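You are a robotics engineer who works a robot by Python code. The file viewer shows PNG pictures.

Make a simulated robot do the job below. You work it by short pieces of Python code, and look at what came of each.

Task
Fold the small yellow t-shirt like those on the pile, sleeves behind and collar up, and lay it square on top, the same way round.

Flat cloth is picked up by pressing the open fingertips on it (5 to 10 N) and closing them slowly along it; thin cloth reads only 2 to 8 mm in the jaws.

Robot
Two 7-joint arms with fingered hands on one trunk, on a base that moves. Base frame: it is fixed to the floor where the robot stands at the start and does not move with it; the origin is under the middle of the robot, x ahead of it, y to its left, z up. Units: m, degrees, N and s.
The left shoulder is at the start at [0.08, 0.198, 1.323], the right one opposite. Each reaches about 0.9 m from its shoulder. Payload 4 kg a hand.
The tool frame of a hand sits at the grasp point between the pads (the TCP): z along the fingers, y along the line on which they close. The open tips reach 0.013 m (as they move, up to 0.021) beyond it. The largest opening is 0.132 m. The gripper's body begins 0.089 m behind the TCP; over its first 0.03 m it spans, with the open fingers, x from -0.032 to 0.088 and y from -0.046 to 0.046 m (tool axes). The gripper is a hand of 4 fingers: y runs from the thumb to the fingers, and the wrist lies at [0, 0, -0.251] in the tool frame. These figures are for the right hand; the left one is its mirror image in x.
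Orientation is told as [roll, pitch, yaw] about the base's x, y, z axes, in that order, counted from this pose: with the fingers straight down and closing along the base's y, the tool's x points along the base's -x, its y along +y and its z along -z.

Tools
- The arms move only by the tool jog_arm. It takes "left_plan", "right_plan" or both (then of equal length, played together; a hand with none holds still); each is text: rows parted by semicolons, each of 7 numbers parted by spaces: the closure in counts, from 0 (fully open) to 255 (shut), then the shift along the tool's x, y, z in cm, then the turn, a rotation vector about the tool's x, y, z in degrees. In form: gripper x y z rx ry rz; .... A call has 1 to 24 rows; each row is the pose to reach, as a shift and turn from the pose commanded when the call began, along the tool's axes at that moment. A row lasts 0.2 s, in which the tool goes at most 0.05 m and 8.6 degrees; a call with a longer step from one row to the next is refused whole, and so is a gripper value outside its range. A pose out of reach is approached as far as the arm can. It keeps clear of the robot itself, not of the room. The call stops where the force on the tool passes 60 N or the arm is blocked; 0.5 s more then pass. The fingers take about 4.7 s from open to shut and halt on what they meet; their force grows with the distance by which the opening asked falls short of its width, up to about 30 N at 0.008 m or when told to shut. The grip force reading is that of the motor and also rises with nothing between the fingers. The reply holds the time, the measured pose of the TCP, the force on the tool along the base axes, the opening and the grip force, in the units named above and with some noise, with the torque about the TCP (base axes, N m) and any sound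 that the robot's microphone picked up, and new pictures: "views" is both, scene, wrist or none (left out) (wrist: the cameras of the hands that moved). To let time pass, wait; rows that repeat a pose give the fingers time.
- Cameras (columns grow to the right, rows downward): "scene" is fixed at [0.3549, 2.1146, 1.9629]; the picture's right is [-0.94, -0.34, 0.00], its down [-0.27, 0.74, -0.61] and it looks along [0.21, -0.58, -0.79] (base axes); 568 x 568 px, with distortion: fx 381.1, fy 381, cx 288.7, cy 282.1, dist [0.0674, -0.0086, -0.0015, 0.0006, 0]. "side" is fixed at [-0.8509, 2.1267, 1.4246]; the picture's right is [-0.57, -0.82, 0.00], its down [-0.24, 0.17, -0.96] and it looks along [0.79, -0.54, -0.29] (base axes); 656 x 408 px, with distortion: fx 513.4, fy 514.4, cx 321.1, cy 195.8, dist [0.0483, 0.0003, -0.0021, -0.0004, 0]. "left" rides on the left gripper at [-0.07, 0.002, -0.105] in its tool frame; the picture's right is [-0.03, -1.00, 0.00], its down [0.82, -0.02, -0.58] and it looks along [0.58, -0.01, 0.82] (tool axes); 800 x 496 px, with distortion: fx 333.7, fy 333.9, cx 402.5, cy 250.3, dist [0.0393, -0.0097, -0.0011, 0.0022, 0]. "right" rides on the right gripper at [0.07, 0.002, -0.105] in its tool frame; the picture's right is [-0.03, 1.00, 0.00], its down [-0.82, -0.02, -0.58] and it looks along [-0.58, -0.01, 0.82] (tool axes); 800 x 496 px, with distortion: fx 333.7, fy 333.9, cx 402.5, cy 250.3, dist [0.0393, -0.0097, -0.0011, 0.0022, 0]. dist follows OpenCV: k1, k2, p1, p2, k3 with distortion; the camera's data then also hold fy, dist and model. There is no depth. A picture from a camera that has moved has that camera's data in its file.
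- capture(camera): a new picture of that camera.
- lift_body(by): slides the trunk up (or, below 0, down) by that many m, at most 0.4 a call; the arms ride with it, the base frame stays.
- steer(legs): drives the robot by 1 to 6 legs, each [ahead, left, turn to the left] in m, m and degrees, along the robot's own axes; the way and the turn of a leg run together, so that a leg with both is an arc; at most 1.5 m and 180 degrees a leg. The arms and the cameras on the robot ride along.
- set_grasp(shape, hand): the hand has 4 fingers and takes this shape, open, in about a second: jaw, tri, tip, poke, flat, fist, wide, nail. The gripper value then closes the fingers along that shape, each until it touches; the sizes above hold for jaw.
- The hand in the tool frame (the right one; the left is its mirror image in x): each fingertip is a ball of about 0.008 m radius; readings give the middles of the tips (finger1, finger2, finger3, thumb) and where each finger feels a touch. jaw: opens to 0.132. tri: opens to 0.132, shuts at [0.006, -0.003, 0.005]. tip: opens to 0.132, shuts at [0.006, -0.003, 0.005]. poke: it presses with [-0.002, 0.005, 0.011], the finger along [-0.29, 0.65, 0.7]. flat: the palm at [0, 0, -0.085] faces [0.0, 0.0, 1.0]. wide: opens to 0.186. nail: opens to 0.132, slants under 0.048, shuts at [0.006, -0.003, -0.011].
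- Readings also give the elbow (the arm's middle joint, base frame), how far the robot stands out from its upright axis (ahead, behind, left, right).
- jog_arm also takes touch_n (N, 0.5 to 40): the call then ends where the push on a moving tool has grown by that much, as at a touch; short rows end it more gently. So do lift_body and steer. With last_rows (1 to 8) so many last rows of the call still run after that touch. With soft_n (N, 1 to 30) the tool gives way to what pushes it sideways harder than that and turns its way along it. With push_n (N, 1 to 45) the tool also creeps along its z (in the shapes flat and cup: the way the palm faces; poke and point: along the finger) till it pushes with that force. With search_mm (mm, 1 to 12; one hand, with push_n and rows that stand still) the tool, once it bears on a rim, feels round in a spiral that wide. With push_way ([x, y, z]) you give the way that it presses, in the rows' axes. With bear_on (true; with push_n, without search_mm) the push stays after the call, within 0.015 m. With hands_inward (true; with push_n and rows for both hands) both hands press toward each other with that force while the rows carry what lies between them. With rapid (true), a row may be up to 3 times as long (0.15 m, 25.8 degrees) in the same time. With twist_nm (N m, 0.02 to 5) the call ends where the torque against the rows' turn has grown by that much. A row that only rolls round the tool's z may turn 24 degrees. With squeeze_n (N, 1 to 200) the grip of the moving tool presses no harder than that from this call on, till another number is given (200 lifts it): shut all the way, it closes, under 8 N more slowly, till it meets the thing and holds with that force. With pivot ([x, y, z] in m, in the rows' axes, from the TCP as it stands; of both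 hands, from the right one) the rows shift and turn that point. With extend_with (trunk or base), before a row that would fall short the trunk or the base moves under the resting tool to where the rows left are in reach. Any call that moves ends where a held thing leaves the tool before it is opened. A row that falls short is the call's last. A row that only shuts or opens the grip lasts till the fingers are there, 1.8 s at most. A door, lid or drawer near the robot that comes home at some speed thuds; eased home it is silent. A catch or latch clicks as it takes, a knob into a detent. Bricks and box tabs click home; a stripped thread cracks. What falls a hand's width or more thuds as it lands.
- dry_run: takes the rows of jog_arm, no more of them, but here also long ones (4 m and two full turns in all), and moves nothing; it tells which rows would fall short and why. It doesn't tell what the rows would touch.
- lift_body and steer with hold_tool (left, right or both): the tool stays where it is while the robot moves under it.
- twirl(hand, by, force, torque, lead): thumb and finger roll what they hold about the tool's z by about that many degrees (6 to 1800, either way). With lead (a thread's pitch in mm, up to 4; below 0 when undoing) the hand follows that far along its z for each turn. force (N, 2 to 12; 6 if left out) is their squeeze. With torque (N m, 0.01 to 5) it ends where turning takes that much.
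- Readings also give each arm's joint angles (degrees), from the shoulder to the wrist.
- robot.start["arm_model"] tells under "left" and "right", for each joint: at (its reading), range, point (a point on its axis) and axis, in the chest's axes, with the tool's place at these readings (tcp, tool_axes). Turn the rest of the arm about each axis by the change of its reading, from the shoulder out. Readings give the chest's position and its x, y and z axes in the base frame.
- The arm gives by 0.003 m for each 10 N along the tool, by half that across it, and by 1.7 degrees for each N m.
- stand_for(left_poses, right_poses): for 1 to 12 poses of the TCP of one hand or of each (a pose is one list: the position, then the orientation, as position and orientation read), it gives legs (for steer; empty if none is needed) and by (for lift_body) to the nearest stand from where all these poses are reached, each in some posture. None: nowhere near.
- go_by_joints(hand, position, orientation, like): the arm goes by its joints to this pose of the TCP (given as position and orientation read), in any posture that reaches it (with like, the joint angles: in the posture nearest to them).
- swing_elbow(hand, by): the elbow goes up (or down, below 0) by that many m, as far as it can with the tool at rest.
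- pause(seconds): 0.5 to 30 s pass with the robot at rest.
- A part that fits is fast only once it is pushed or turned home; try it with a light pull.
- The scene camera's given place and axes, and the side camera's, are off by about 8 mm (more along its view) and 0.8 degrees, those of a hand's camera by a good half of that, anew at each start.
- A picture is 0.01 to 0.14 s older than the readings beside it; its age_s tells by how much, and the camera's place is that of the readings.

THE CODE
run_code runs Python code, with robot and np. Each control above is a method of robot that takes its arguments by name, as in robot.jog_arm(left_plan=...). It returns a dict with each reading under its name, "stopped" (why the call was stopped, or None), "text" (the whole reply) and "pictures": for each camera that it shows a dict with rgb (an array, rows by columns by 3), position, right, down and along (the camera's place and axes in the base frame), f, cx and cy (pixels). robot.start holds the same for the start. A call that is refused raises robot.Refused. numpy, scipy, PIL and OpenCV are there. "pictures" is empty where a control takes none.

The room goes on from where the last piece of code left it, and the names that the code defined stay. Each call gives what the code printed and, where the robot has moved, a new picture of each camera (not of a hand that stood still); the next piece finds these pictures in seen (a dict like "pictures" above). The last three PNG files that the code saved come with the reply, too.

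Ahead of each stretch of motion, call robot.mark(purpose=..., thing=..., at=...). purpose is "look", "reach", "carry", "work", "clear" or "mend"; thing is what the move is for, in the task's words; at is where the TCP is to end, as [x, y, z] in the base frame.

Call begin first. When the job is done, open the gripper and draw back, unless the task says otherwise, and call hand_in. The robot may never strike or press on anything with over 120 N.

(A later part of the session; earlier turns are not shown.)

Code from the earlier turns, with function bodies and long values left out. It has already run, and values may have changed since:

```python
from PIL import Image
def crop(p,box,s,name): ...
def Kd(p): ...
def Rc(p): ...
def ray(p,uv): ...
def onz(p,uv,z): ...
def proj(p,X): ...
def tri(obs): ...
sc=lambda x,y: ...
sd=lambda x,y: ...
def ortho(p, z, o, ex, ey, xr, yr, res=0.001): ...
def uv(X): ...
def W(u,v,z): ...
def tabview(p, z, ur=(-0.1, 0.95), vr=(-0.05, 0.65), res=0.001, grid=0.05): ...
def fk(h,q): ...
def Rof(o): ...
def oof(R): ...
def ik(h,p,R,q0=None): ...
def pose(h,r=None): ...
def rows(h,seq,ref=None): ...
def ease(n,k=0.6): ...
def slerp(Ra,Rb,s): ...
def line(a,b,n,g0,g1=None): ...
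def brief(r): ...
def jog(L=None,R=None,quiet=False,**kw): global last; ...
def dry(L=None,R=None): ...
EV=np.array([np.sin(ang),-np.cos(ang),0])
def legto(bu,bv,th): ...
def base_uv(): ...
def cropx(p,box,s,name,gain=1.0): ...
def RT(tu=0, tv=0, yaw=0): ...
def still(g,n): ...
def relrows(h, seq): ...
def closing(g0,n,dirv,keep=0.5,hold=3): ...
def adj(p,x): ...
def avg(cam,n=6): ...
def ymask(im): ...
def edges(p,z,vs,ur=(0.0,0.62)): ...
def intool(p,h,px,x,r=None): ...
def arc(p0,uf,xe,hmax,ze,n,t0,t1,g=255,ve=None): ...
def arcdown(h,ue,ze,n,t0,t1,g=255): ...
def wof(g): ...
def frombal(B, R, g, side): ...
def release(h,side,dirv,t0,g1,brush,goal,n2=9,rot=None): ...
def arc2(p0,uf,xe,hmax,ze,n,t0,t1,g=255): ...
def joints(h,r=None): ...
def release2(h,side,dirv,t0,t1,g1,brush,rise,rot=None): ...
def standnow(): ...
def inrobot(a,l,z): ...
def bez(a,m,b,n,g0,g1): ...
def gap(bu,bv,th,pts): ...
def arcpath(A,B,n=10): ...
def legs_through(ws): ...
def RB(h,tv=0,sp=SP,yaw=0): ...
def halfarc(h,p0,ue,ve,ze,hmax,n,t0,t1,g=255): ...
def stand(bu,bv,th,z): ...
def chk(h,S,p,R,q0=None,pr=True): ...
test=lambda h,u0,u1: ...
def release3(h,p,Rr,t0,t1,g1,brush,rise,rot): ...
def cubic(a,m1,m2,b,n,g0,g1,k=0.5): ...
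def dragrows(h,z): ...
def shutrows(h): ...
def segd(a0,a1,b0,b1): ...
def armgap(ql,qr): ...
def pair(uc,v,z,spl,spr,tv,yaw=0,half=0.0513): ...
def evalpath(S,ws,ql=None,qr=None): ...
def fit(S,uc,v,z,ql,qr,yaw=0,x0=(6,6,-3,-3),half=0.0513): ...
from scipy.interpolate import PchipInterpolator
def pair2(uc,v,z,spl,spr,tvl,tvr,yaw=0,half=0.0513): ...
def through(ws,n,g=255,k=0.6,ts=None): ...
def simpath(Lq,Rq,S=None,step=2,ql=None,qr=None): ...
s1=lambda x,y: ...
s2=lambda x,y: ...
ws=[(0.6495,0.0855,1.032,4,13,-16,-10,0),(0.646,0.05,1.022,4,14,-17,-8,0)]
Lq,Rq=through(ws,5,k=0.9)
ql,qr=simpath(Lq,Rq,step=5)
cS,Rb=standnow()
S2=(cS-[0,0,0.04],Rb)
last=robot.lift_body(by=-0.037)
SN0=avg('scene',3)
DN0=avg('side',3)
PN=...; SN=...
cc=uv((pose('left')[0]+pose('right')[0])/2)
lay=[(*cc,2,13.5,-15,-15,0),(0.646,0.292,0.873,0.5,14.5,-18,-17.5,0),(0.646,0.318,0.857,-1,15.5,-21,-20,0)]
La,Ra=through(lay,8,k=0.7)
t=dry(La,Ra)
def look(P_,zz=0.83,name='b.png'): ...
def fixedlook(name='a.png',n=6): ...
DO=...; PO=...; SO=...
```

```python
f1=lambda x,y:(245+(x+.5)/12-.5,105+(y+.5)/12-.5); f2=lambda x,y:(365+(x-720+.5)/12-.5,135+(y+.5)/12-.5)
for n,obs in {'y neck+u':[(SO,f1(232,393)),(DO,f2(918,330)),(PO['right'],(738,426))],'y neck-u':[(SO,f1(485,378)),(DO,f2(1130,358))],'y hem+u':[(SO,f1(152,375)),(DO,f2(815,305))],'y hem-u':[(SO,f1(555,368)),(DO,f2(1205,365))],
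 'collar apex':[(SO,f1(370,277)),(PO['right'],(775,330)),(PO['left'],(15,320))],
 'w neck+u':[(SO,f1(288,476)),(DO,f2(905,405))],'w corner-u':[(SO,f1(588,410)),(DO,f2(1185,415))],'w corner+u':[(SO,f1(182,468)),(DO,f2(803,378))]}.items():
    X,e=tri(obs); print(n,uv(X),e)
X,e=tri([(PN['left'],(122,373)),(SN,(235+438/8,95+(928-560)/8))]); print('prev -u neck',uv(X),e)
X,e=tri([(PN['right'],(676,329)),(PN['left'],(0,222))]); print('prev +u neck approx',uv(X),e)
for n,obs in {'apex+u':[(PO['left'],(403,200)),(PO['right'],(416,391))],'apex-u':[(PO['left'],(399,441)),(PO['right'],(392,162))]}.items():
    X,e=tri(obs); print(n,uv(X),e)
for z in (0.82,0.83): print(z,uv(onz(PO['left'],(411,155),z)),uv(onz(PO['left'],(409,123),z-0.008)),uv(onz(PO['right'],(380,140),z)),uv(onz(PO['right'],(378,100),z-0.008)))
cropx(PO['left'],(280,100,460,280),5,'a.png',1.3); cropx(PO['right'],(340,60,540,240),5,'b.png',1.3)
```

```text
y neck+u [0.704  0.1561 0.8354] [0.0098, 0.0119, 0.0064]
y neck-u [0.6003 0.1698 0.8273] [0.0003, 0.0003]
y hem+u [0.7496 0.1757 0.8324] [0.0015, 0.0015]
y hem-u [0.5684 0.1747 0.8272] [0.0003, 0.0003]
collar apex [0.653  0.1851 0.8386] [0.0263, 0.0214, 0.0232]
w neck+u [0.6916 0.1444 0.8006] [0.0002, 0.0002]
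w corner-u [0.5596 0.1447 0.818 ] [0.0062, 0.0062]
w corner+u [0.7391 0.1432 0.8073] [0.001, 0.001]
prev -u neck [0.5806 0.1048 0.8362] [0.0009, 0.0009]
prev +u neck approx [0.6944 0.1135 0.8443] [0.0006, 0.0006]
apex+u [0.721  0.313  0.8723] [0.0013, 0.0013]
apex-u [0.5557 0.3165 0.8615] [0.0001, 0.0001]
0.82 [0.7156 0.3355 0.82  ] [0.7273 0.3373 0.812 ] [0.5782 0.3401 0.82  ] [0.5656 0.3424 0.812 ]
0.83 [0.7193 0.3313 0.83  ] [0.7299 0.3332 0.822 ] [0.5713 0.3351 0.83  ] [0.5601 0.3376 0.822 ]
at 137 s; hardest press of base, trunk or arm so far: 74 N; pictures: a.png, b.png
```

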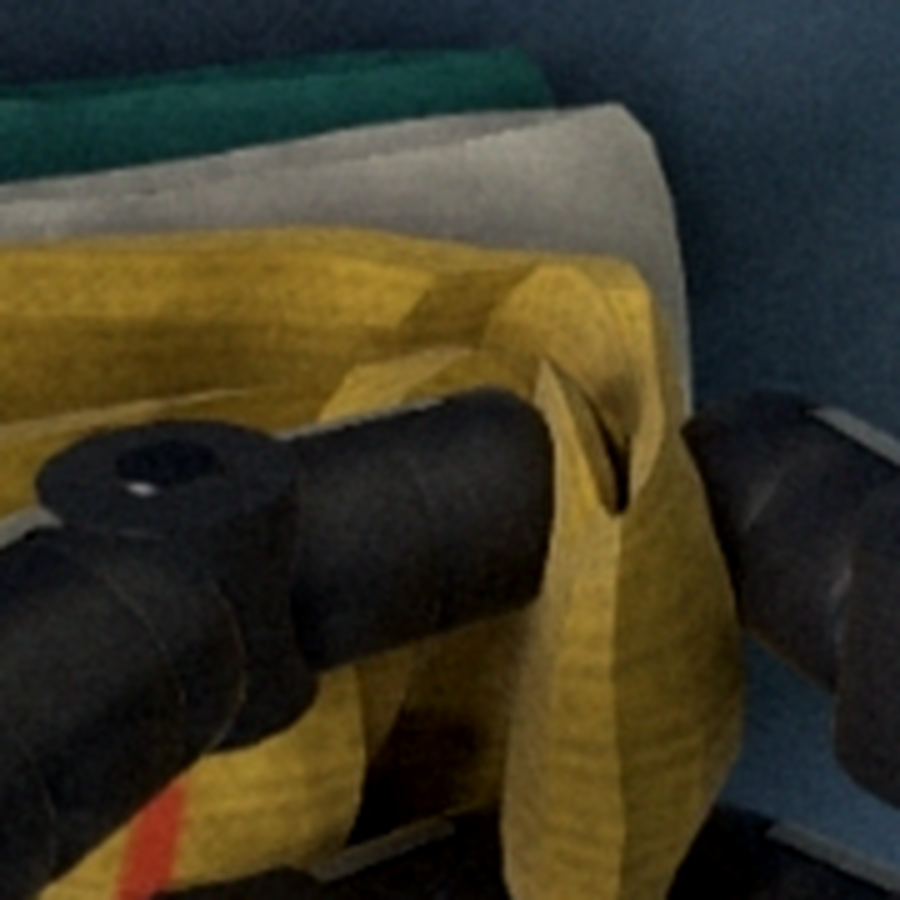

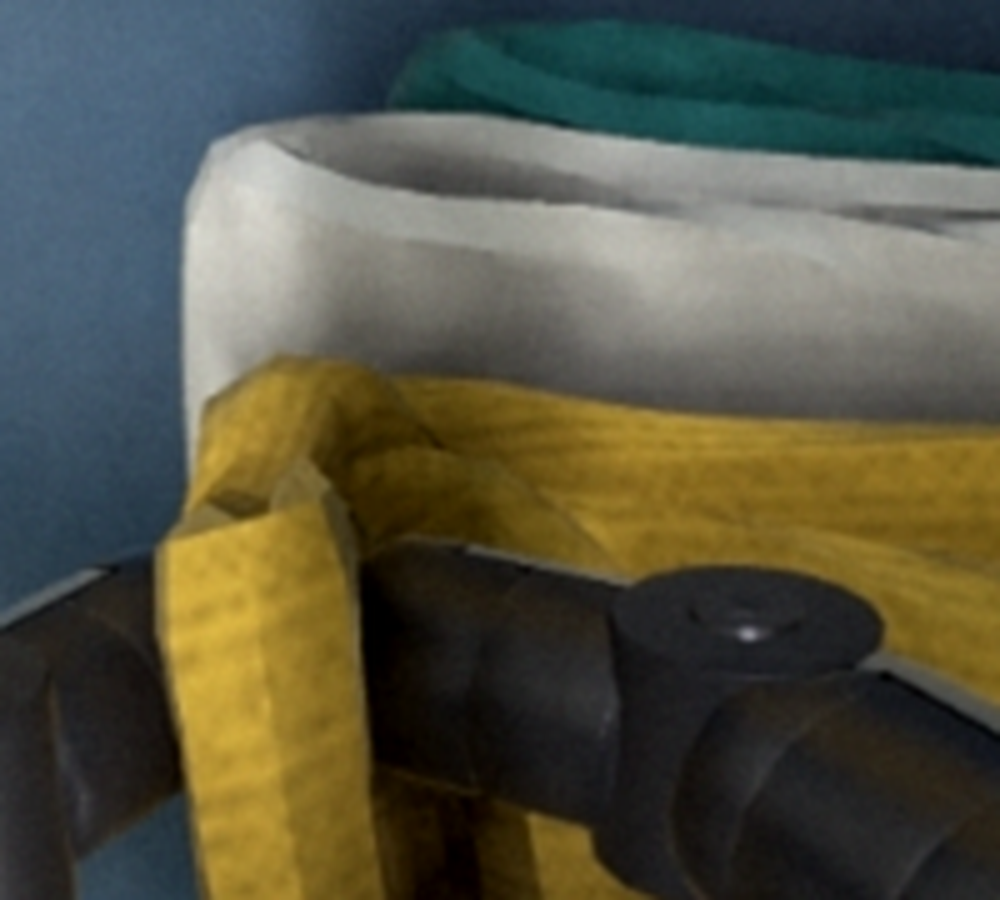

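```python
for z in (0.83,0.838,0.845): print(z,uv(onz(PO['right'],(745,424),z)),uv(onz(PN['right'],(679,326),z)),uv(onz(PN['left'],(120,374),z)))
def outer(h,p,R): return p+R@np.array([0.018 if h=='right' else -0.018,0,0.003])
print('now',[uv(outer(h,*pose(h))) for h in ('left','right')])
print('pickup',[uv(outer(h,p,RT(s,-3.4,-90))) for h,p,s in (('left',W(0.3287,0.2499,0.8002),5.9),('right',W(0.2262,0.2497,0.7999),-5.8))])
def pair3(uc,v,z,spl,spr,tvl,tvr,w=1.0):
    (pl,Rl),(pr_,Rr)=pair2(uc,v,z,spl,spr,tvl,tvr,0)
    # w=1: outer pinches level and square, as at the pick-up
    ql_=W(uc+0.0689,v,z-0.005)-Rl@np.array([-0.018,0,0.003]); qr_=W(uc-0.0689,v,z-0.005)-Rr@np.array([0.018,0,0.003])
    return (pl+(ql_-pl)*w,Rl),(pr_+(qr_-pr_)*w,Rr)
def through3(ws,n,g=255,k=0.6):
    ws=np.array(ws,float); ts=np.r_[0,np.cumsum(np.linalg.norm(np.diff(ws[:,:3],axis=0),axis=1))]; f=PchipInterpolator(ts/ts[-1],ws); L=[];R=[]
    for s in ease(n,k):
        a,b=pair3(*f(s)); L.append((g,*a)); R.append((g,*b))
    return L,R
x=np.r_[last['left_joint angles'],last['right_joint angles'],0,15,-20,-20]
for v,z in [(0.24,0.935),(0.18,0.99),(0.14,1.025),(0.10,1.025),(0.07,1.01),(0.05,0.987)]:
    x,e=fit(standnow(),0.644,v,z,x[:7],x[7:14],0,x[14:]); print(v,z,'e %.2f'%e,x[14:].round(1),x[:7].round(0),x[7:14].round(0))
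```

```text
0.83 [0.7238 0.1369 0.83  ] [0.7104 0.1014 0.83  ] [0.5739 0.0986 0.83  ]
0.838 [0.7063 0.1485 0.838 ] [0.6992 0.1087 0.838 ] [0.5836 0.1051 0.838 ]
0.845 [0.6909 0.1586 0.845 ] [0.6893 0.1152 0.845 ] [0.592  0.1109 0.845 ]
now [array([0.7153, 0.3193, 0.8552]), array([0.5776, 0.3201, 0.8495])]
pickup [array([0.3463, 0.2501, 0.7954]), array([0.2086, 0.2499, 0.7951])]
0.24 0.935 e 0.00 [ 5.3  9.5 -3.6 -4.4] [  6.  70.  18.  18. 137. 134. -83.] [-30.  69.  16.  22. 141. 119.  18.]
0.18 0.99 e 0.00 [10.5  6.7  3.7  2.6] [   9.   72.   28.    8.  115.  161. -107.] [-33.  75.  21.  13. 138. 131.  15.]
0.14 1.025 e 0.01 [  8.8   2.6 -11.4  -2.9] [  16.   44.   71.    6.  125.  161. -108.] [-39.  74.  26.  13. 122. 142.  11.]
0.1 1.025 e 0.02 [  6.9   3.4 -14.8  -0.8] [  19.   30.   87.    6.  126.  161. -110.] [-42.  68.  38.  10. 122. 145.  12.]
0.07 1.01 e 0.04 [ 15.6   4.2 -21.8 -12.4] [  27.   22.   92.    6.  139.  161. -112.] [-49.  54.  54.   8. 114. 140.  19.]
0.05 0.987 e 0.03 [ 14.5   5.9 -27.1 -16. ] [  31.    8.   92.   23.  144.  161. -113.] [-53.  45.  60.  12. 113. 137.  23.]
at 137 s; hardest press of base, trunk or arm so far: 74 N; pictures: none, as the robot has not moved
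```

```python
cc=uv((pose('left')[0]+pose('right')[0])/2)
back=[(*cc,-1,15.5,-21,-20,0),(0.645,0.255,0.925,3,12,-15,-14,0.6),(0.644,0.19,0.99,4,11,-16,-11,1),(0.644,0.135,1.022,5,11,-20,-9,1),(0.644,0.09,1.018,7,11,-24,-9,1),(0.644,0.052,0.987,6,13,-20,-9,1)]
La,Ra=through3(back,22,k=0.6); ql,qr=simpath(La,Ra,step=2)
print(dry(La,Ra).split('\n')[0])
fwd=[back[-1],(0.644,0.11,0.983,4.5,12.5,-16,-10,1),(0.644,0.165,0.970,4,12,-14,-11,1),(0.644,0.22,0.935,3.5,12,-13,-12,1),(0.644,0.262,0.895,3,12.5,-13,-13,1),(0.644,0.292,0.860,1.5,13.5,-15.5,-15,1)]
Lb,Rb_=through3(fwd,24,k=0.6); simpath(Lb,Rb_,None,3,ql,qr);
```

```text
[0.646 0.307 0.87 ] err 0.00 0.00 gap 0.137 zmin 1.04 [  5.  57.  20.  27. 157. 106. -65.] [-29.  57.  16.  32. 142.  98.  27.]
[0.645 0.29  0.888] err 0.00 0.00 gap 0.138 zmin 1.06 [  5.  56.  24.  26. 153. 113. -69.] [-30.  57.  19.  31. 140. 105.  24.]
[0.645 0.268 0.911] err 0.00 0.00 gap 0.138 zmin 1.07 [  7.  53.  31.  25. 149. 121. -74.] [-31.  57.  23.  31. 137. 112.  22.]
[0.645 0.242 0.938] err 0.00 0.00 gap 0.138 zmin 1.05 [  8.  48.  41.  25. 145. 130. -80.] [-33.  56.  28.  30. 134. 119.  19.]
[0.644 0.214 0.968] err 0.00 0.00 gap 0.139 zmin 1.04 [ 10.  43.  52.  23. 140. 138. -86.] [-35.  56.  34.  28. 129. 127.  16.]
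[0.644 0.183 0.995] err 0.00 0.00 gap 0.140 zmin 1.03 [ 12.  38.  64.  20. 136. 145. -92.] [-37.  55.  40.  26. 125. 134.  14.]
[0.644 0.148 1.019] err 0.00 0.00 gap 0.143 zmin 1.02 [ 16.  32.  76.  18. 135. 151. -98.] [-40.  54.  45.  23. 122. 140.  12.]
[0.644 0.112 1.021] err 0.00 0.00 gap 0.148 zmin 1.01 [  21.   22.   86.   20.  137.  155. -103.] [-43.  50.  51.  23. 118. 143.  12.]
[0.644 0.082 1.017] err 0.00 0.00 gap 0.151 zmin 1.00 [  25.   15.   92.   21.  139.  157. -106.] [-46.  47.  55.  23. 116. 145.  13.]
[0.644 0.063 1.002] err 0.00 0.00 gap 0.152 zmin 1.00 [  26.   10.   95.   22.  135.  159. -111.] [-48.  42.  57.  27. 116. 145.  15.]
[0.644 0.051 0.988] err 0.00 0.00 gap 0.147 zmin 1.00 [  26.    7.   95.   25.  130.  162. -115.] [-49.  38.  58.  31. 117. 144.  17.]
every row is in reach
[0.644 0.072 0.987] err 0.00 0.00 gap 0.143 zmin 1.00 [  23.   12.   90.   24.  128.  161. -112.] [-47.  39.  56.  30. 118. 142.  17.]
[0.644 0.104 0.984] err 0.00 0.00 gap 0.139 zmin 1.01 [  19.   20.   82.   24.  127.  159. -108.] [-44.  42.  52.  30. 121. 139.  16.]
[0.644 0.146 0.976] err 0.00 0.00 gap 0.137 zmin 1.02 [  15.   29.   70.   25.  129.  154. -101.] [-40.  46.  47.  29. 124. 135.  16.]
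[0.644 0.188 0.958] err 0.00 0.00 gap 0.136 zmin 1.03 [ 11.  38.  56.  27. 134. 146. -93.] [-37.  49.  40.  29. 129. 128.  17.]
[0.644 0.226 0.93 ] err 0.00 0.00 gap 0.137 zmin 1.05 [  9.  46.  42.  28. 140. 135. -84.] [-34.  52.  33.  29. 134. 120.  20.]
[0.644 0.256 0.901] err 0.00 0.00 gap 0.138 zmin 1.06 [  7.  53.  30.  27. 146. 125. -76.] [-31.  55.  26.  28. 139. 112.  22.]
[0.644 0.278 0.876] err 0.00 0.00 gap 0.139 zmin 1.05 [  6.  57.  22.  26. 151. 116. -71.] [-30.  56.  21.  28. 142. 105.  24.]
[0.643 0.291 0.86 ] err 0.00 0.00 gap 0.139 zmin 1.03 [  5.  58.  18.  26. 154. 110. -67.] [-29.  57.  18.  28. 144. 100.  26.]
at 137 s; hardest press of base, trunk or arm so far: 74 N; pictures: scene, side
```

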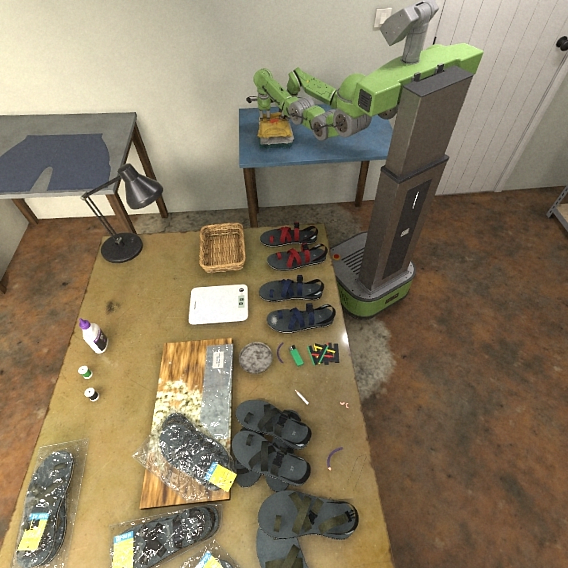

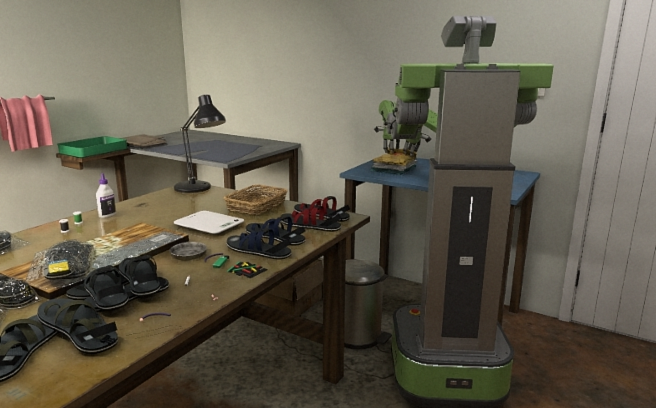

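```python
back[-1]=(0.644,0.056,0.987,6,13,-20,-9,1)
La,Ra=through3(back,22,k=0.6)
t=dry(La,Ra); print(t.split('\n')[0])
if t.startswith('every'):
    robot.mark(purpose='mend',thing='folded yellow t-shirt (lay again, 2 cm nearer)',at=W(0.594,0.292,0.86).tolist())
    r=jog(La,Ra,views='both'); PQ=r['pictures']
    a=avg('scene',5); b=avg('side',5); im=Image.new('RGB',(1280,560))
    im.paste(Image.fromarray(a['rgb']).crop((235,95,315,165)).resize((640,560),Image.BICUBIC),(0,0)); im.paste(Image.fromarray(b['rgb']).crop((352,115,432,185)).resize((640,560),Image.BICUBIC),(640,0)); im.save('a.png')
    look(PQ,0.815)
```

```text
every row is in reach
t 142.2 stopped None base [0.4145, 0.5708, -37.9] chest [0.4189, 0.5695, 1.1697] out [0.6, 0.28, 0.44, 0.29]
  left uv [0.6936 0.0545 0.9858] o [-20.1, 5.9, 23.1] F [-0.5, -0.2, 0.4] w 0.0132 g 30.6 q [25.2, 6.6, 93.8, 26.5, 130.3, 161.4, -113.2]
  right uv [0.5917 0.0549 0.9896] o [-9.1, -12.7, 24.9] F [0.6, 0.8, -0.1] w 0.0143 g 30.4 q [-48.3, 37.6, 56.0, 32.3, 116.5, 144.4, 16.4]
at 143 s; hardest press of base, trunk or arm so far: 74 N; pictures: scene, right, left, side, a.png, b.png
```

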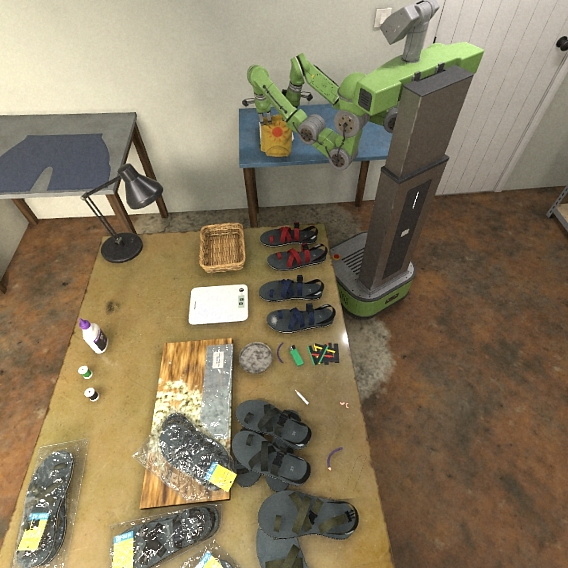

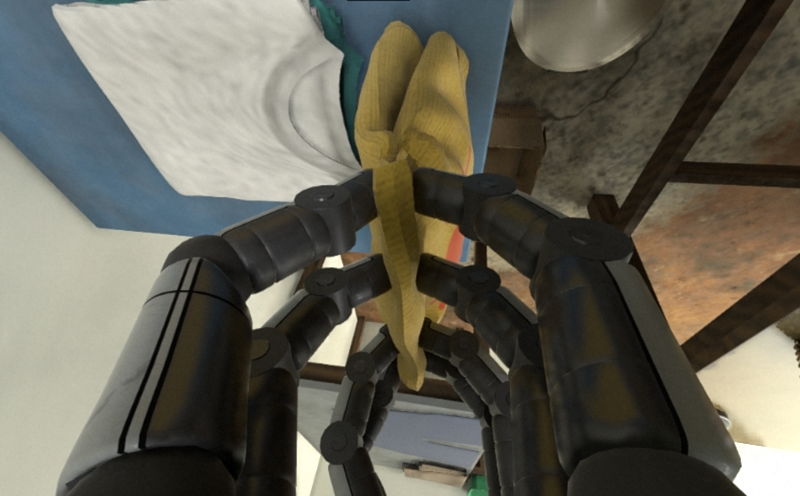

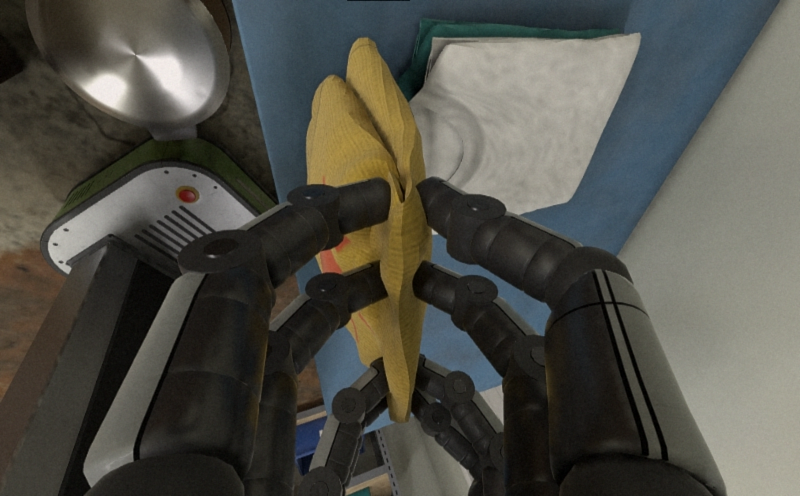

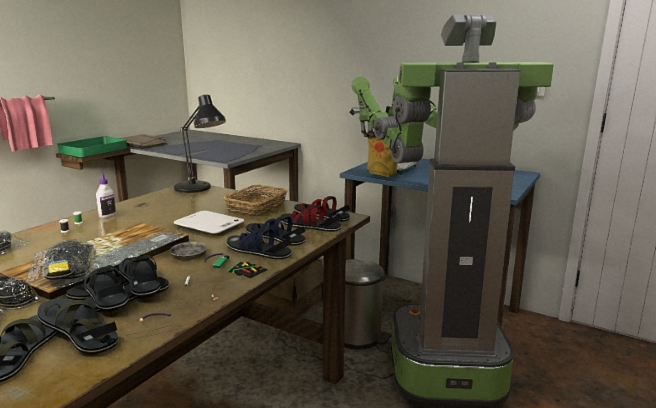

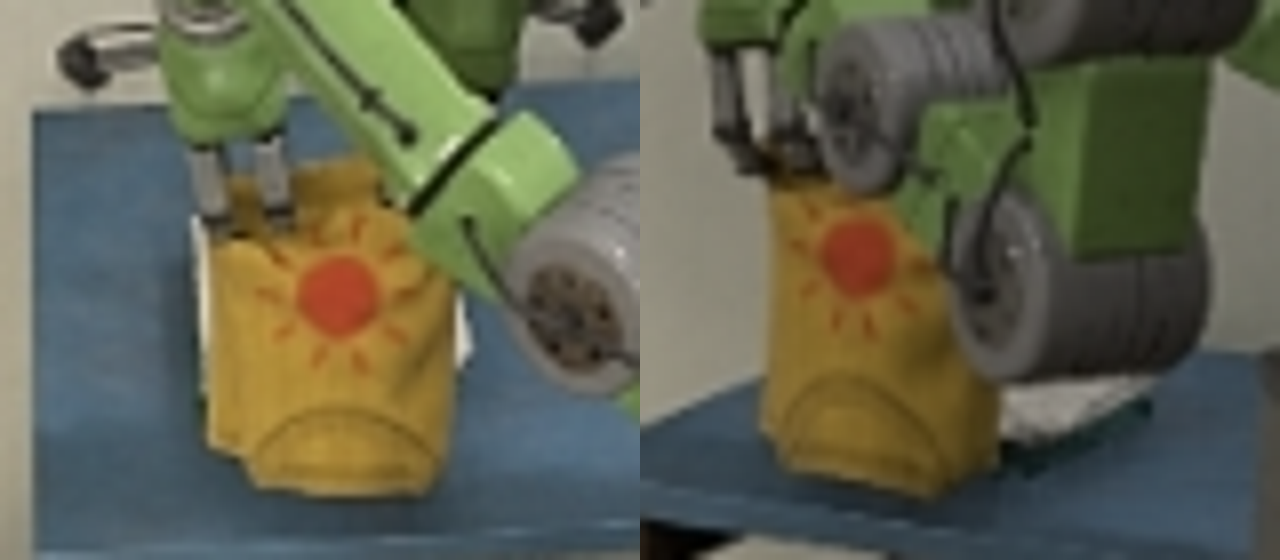

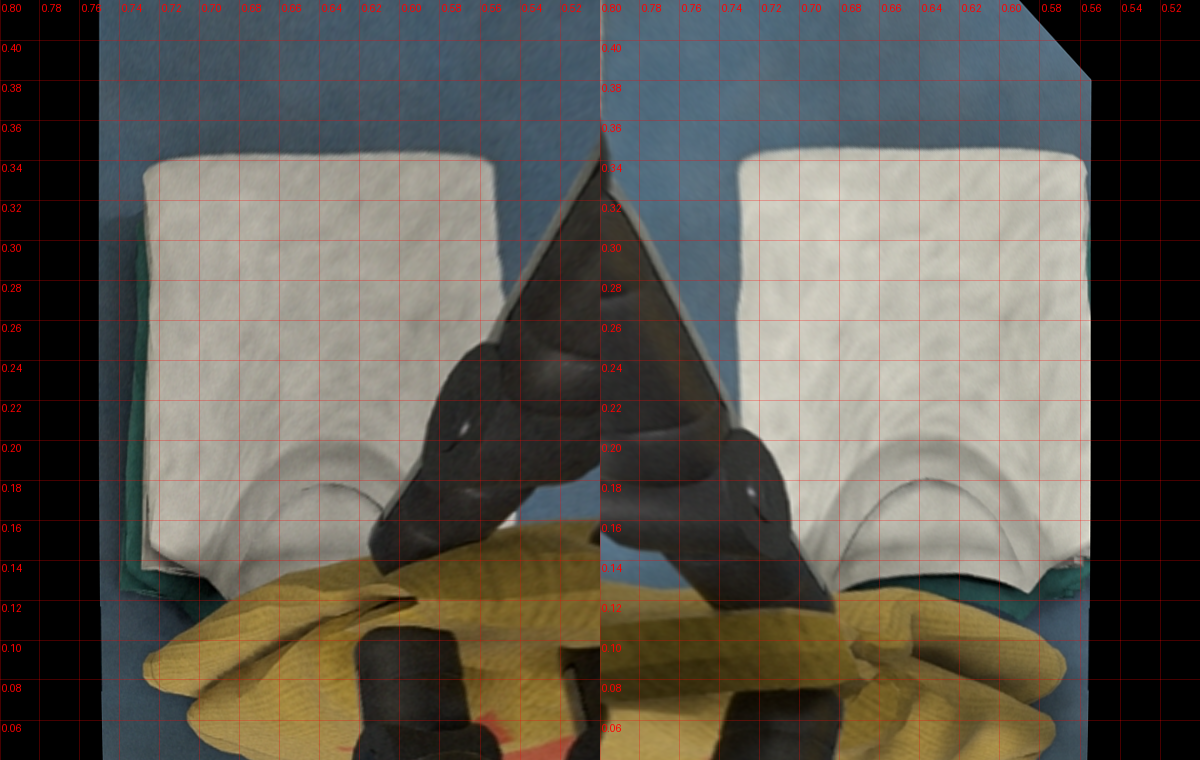

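```python
fwd=[back[-1],(0.643,0.11,0.983,4.5,12.5,-16,-10,1),(0.643,0.165,0.970,4,12,-14,-11,1),(0.643,0.22,0.935,3.5,12,-13,-12,1),(0.643,0.257,0.897,3,12.5,-13,-13,1),(0.643,0.283,0.862,2,13,-14.5,-14,1)]
Lb,Rb_=through3(fwd,24,k=0.6)
t=dry(Lb,Rb_); print(t.split('\n')[0])
if t.startswith('every'):
    robot.mark(purpose='carry',thing='folded yellow t-shirt (onto the pile)',at=W(0.593,0.292,0.858).tolist())
    r=jog(Lb,Rb_,views='both'); PR=r['pictures']; SR,DR=fixedlook(); look(PR,0.835)
```

```text
every row is in reach
t 151.3 stopped None base [0.4145, 0.5708, -37.9] chest [0.4197, 0.5679, 1.1697] out [0.8, 0.28, 0.33, 0.29]
  left uv [0.6948 0.2825 0.8608] o [-14.7, 1.7, 23.8] F [-0.5, -0.3, 1.3] w 0.0132 g 30.2 q [5.2, 55.8, 19.1, 29.4, 152.3, 113.2, -69.3]
  right uv [0.5922 0.282  0.8636] o [-14.2, -12.9, 25.6] F [0.4, 1.3, 0.4] w 0.0143 g 29.7 q [-29.5, 56.8, 16.5, 30.8, 143.0, 103.1, 25.2]
at 152 s; hardest press of base, trunk or arm so far: 74 N; pictures: scene, right, left, side, a.png, b.png
```

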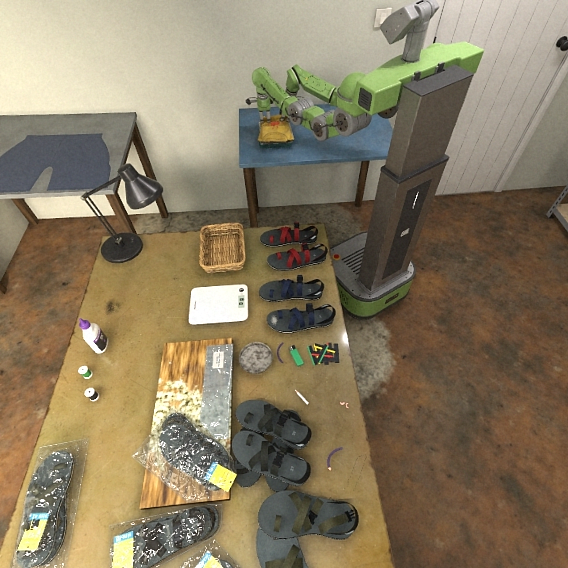

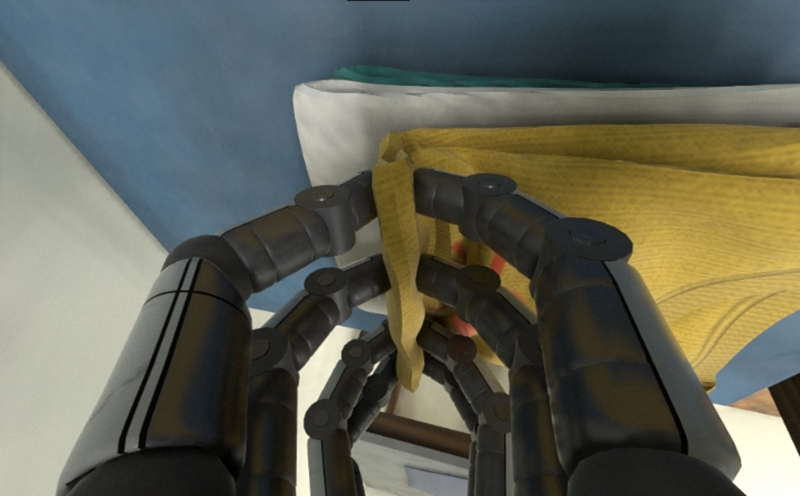

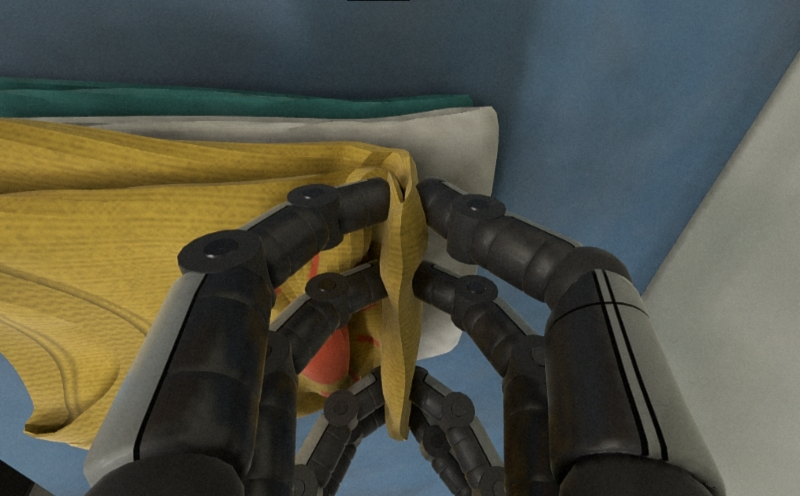

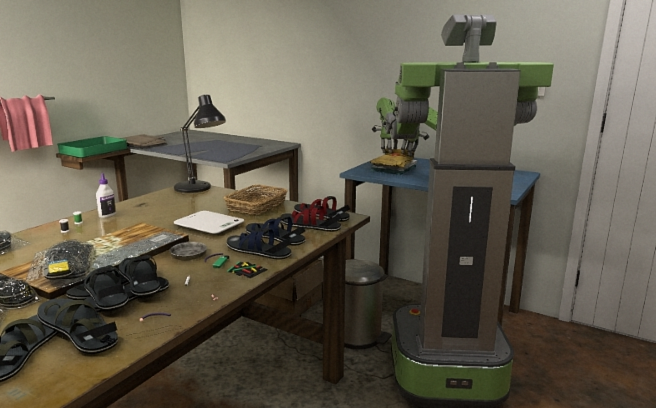

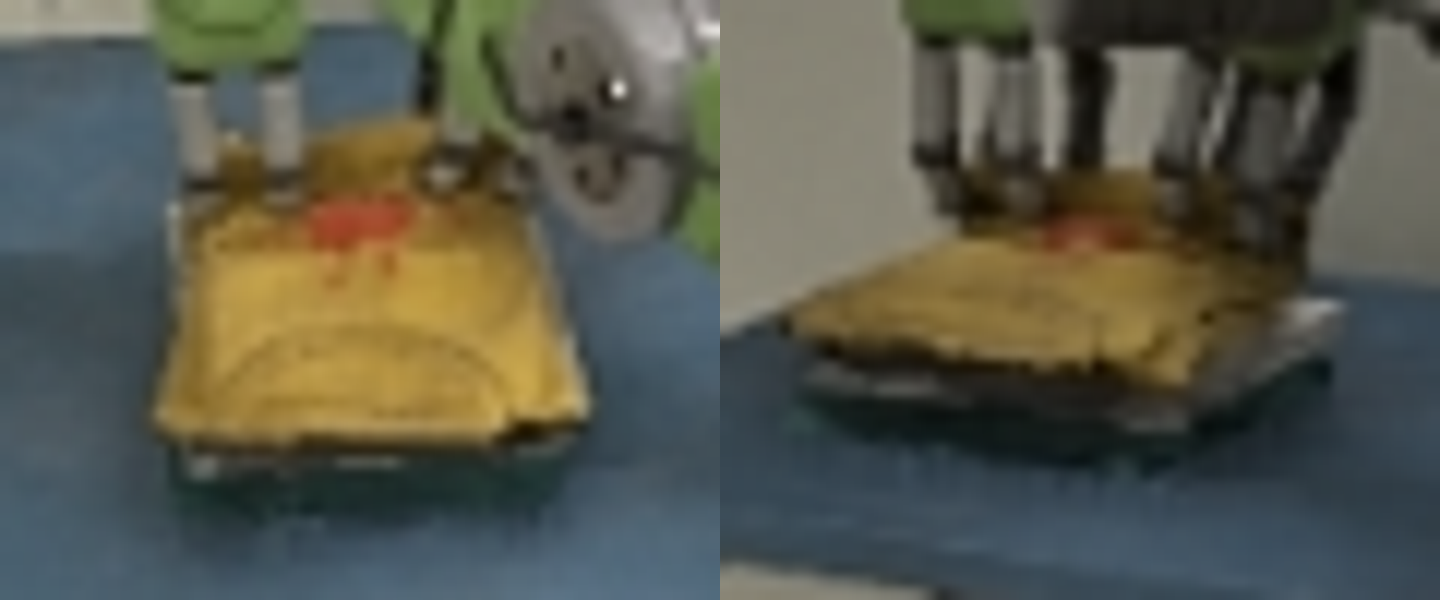

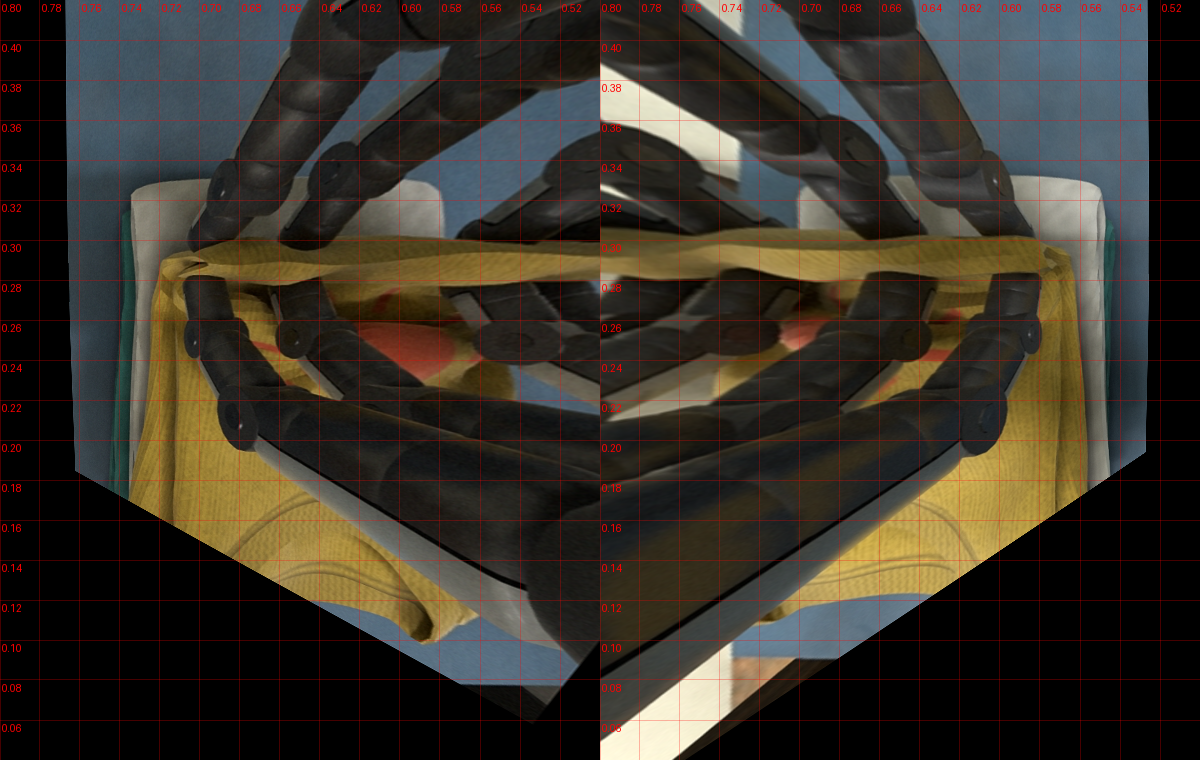

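```python
Lb,Rb_=through3([fwd[-1],(0.643,0.2915,0.856,1.5,13.5,-15.5,-15,1)],3,k=0.8)
def release4(p,Rr,Rend,brush,rise,g1=160):
    B0=p+Rr@np.array([0,0.010,0.003]); out=[]
    gs=[238,227,216,205,194,183,172,160,160,160,160,160]
    ge=[250,243,232,221,210,199,188,177,166,160,160,160]
    fw=np.array([0,0,0,0.02,0.06,0.14,0.26,0.42,0.6,0.78,0.92,1.0])*brush
    up=np.array([0,0,0,0,0.01,0.03,0.07,0.14,0.26,0.44,0.7,1.0])*rise
    ts=np.array([0,0.04,0.1,0.18,0.28,0.4,0.53,0.67,0.8,0.9,0.97,1])
    for g,e,f,z,s in zip(gs,ge,fw,up,ts):
        R=slerp(Rr,Rend,s); out.append((g,frombal(B0+EV*f+[0,0,z],R,e,1),R))
    return out
Lr=release4(Lb[-1][1],Lb[-1][2],RT(-1.5,-24,-90),0.03,0.016); Rr_=release4(Rb_[-1][1],Rb_[-1][2],RT(-16,-23,-90),0.03,0.016)
simpath(Lb+Lr,Rb_+Rr_,step=3)
t=dry(Lb+Lr,Rb_+Rr_); print(t.split('\n')[0])
```

```text
[0.642 0.29  0.856] err 0.00 0.00 gap 0.139 zmin 1.03 [  5.  58.  16.  29. 154. 110. -67.] [-29.  57.  15.  31. 144. 101.  26.]
[0.642 0.294 0.858] err 0.00 0.00 gap 0.139 zmin 1.03 [  5.  57.  16.  29. 155. 109. -67.] [-29.  56.  16.  32. 143. 100.  26.]
[0.642 0.306 0.862] err 0.00 0.00 gap 0.139 zmin 1.03 [  4.  57.  16.  31. 157. 106. -65.] [-29.  56.  16.  33. 143.  98.  26.]
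[0.642 0.327 0.87 ] err 0.00 0.00 gap 0.139 zmin 1.04 [  4.  59.  14.  31. 160. 101. -62.] [-28.  56.  15.  33. 142.  95.  27.]
[0.641 0.34  0.883] err 0.00 0.00 gap 0.139 zmin 1.05 [  3.  62.  12.  30. 161.  99. -61.] [-27.  58.  15.  33. 142.  94.  27.]
every row is in reach
at 152 s; hardest press of base, trunk or arm so far: 74 N; pictures: scene, side
```

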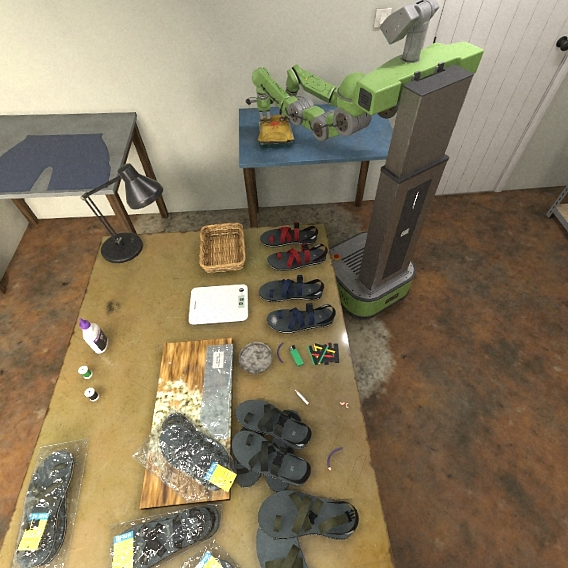

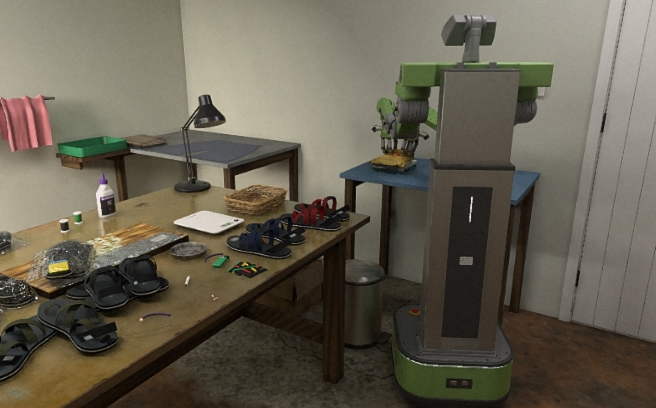

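```python
r=jog(Lb,Rb_,quiet=True)
robot.mark(purpose='clear',thing='folded yellow t-shirt (let go on the pile)',at=Rr_[-1][1].tolist())
r=jog(Lr,Rr_,views='both'); PS=r['pictures']; SS,DS=fixedlook(); look(PS,0.83)
```

```text
t 156.1 stopped None base [0.4145, 0.5708, -37.9] chest [0.4197, 0.5676, 1.1696] out [0.85, 0.28, 0.3, 0.29]
  left uv [0.694  0.3398 0.8813] o [-23.9, -1.4, 24.3] F [0.7, 0.3, -0.7] w 0.0491 g 0.0 q [3.2, 61.4, 12.1, 30.3, 160.7, 99.0, -61.3]
  right uv [0.5896 0.3398 0.8852] o [-23.8, -15.9, 27.2] F [-0.2, 0.2, -0.5] w 0.0479 g 0.0 q [-27.2, 56.9, 15.4, 33.5, 141.9, 94.3, 26.8]
at 156 s; hardest press of base, trunk or arm so far: 74 N; pictures: scene, right, left, side, a.png, b.png
```

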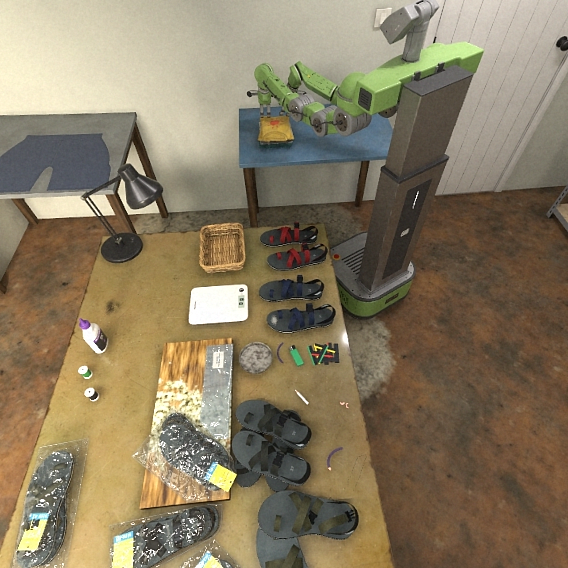

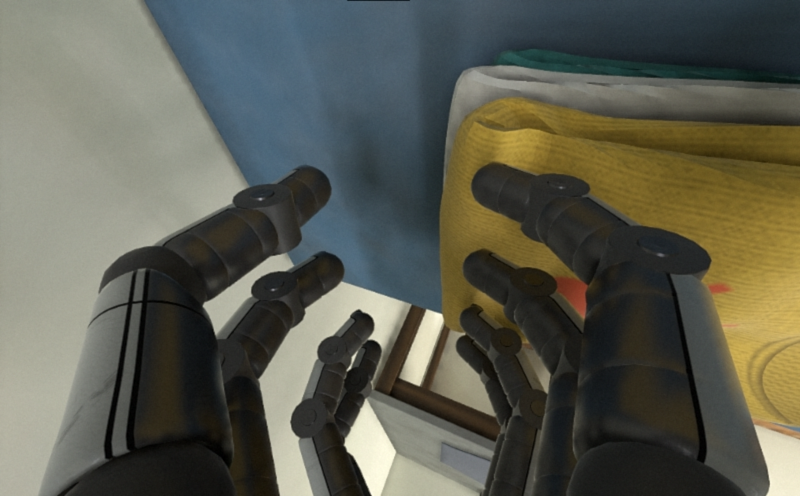

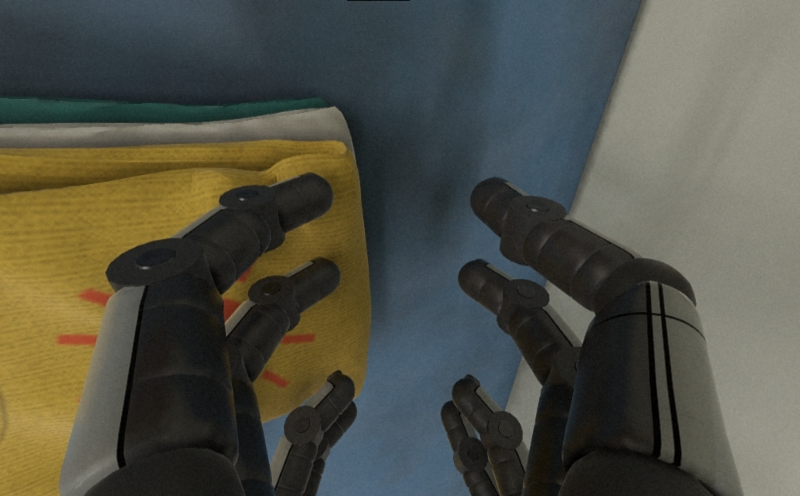

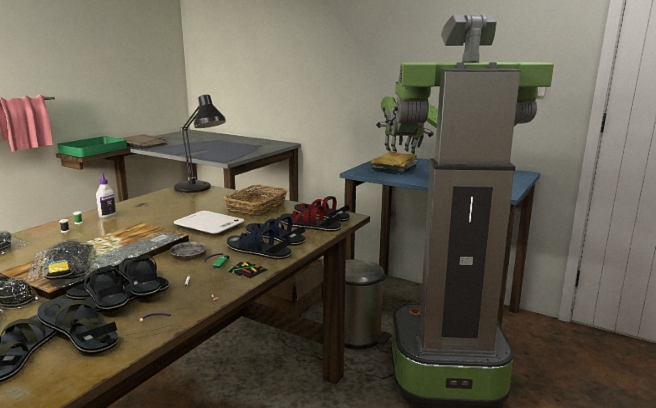

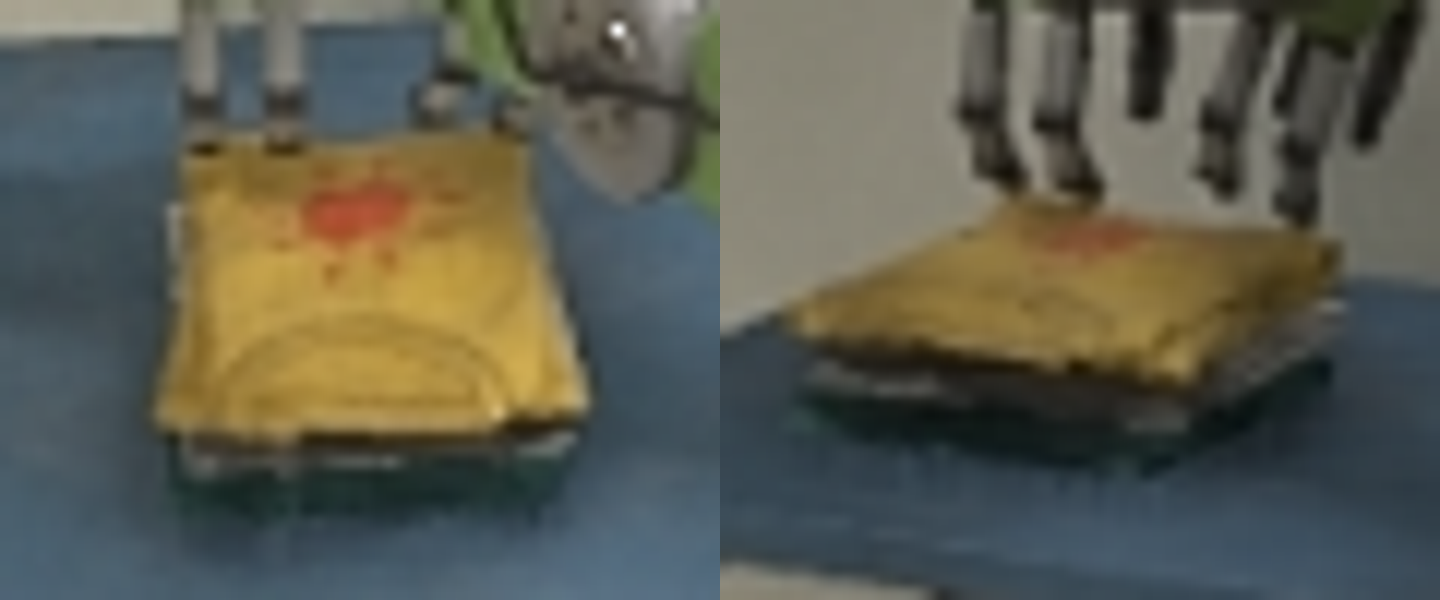

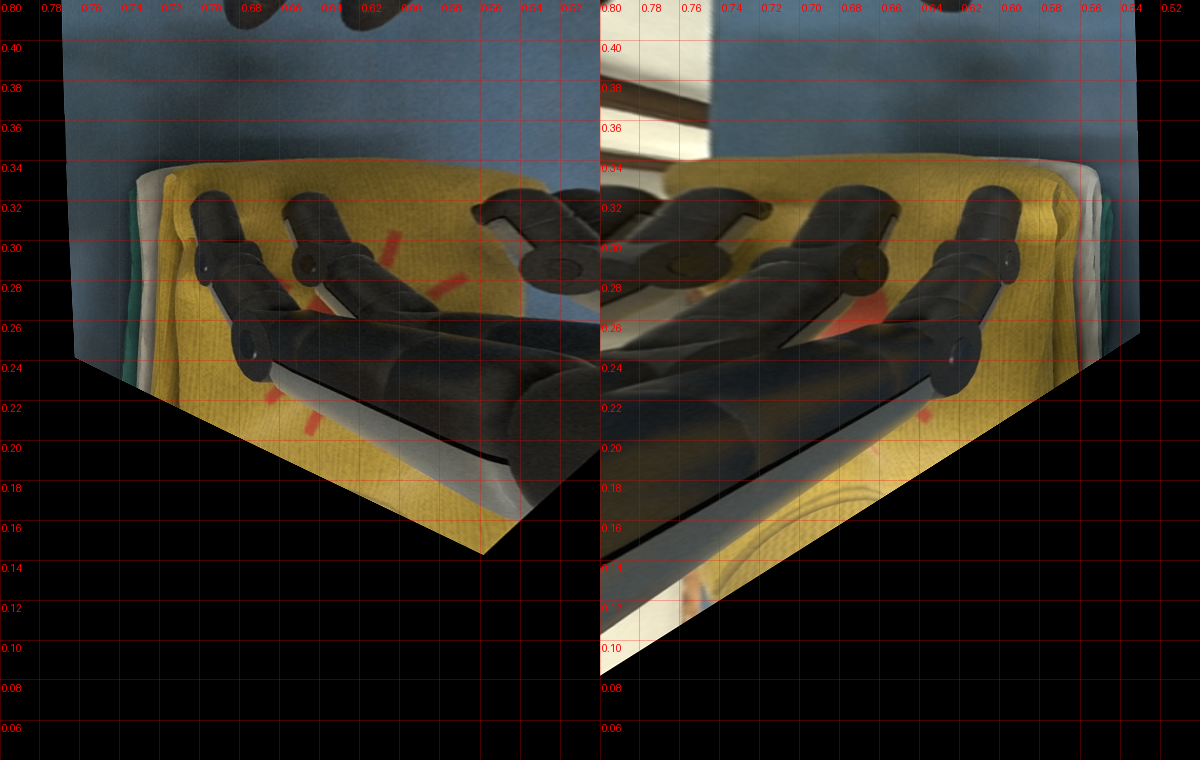

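```python
a=pose('left'); b=pose('right')
Lq=cubic(a,a[0]+[0,0,0.04],W(0.705,0.27,0.99),(W(0.71,0.225,1.0),RT(6,-12,-90)),14,160,0,0.7)
Rq=cubic(b,b[0]+[0,0,0.04],W(0.57,0.27,0.99),(W(0.555,0.225,1.0),RT(-8,-8,-90)),14,160,0,0.7)
gs=np.r_[160,160,160,np.linspace(146,0,11)]
Lq=[(g,p,R) for g,(_,p,R) in zip(gs,Lq)]; Rq=[(g,p,R) for g,(_,p,R) in zip(gs,Rq)]
simpath(Lq,Rq,step=3)
t=dry(Lq,Rq); print(t.split('\n')[0])
if t.startswith('every'):
    robot.mark(purpose='clear',thing='folded yellow t-shirt (draw back)',at=Rq[-1][1].tolist())
    r=jog(Lq,Rq,views='both'); PT={c:robot.capture(camera=c)['pictures'][c] for c in ('left','right')}; ST,DT=fixedlook(); look(PT,0.83)
```

```text
[0.642 0.336 0.901] err 0.00 0.00 gap 0.141 zmin 1.07 [  3.  65.  11.  27. 160. 102. -63.] [-27.  61.  15.  31. 142.  98.  25.]
[0.64  0.312 0.939] err 0.00 0.00 gap 0.151 zmin 1.09 [  5.  66.  17.  25. 155. 113. -68.] [-28.  62.  20.  28. 138. 109.  20.]
[0.637 0.27  0.977] err 0.00 0.00 gap 0.166 zmin 1.08 [  8.  64.  29.  20. 148. 126. -77.] [-29.  59.  31.  25. 132. 123.  13.]
[0.634 0.236 0.997] err 0.00 0.00 gap 0.176 zmin 1.08 [ 10.  62.  38.  14. 142. 135. -84.] [-31.  57.  40.  20. 127. 133.   9.]
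every row is in reach
t 159.4 stopped None base [0.4145, 0.5708, -37.9] chest [0.4198, 0.5683, 1.1696] out [0.79, 0.28, 0.37, 0.29]
  left uv [0.7096 0.2233 0.9997] o [-12.3, 6.2, 23.4] F [0.1, -0.6, -1.4] w 0.1243 g 0.1 q [10.5, 59.7, 39.5, 16.4, 138.9, 140.5, -88.1]
  right uv [0.5546 0.2244 0.9995] o [-8.4, -7.7, 24.7] F [0.8, -0.4, 1.1] w 0.1266 g 0.0 q [-31.5, 55.8, 41.2, 22.2, 123.9, 138.1, 5.6]
at 159 s; hardest press of base, trunk or arm so far: 74 N; pictures: scene, right, left, side, a.png, b.png
```

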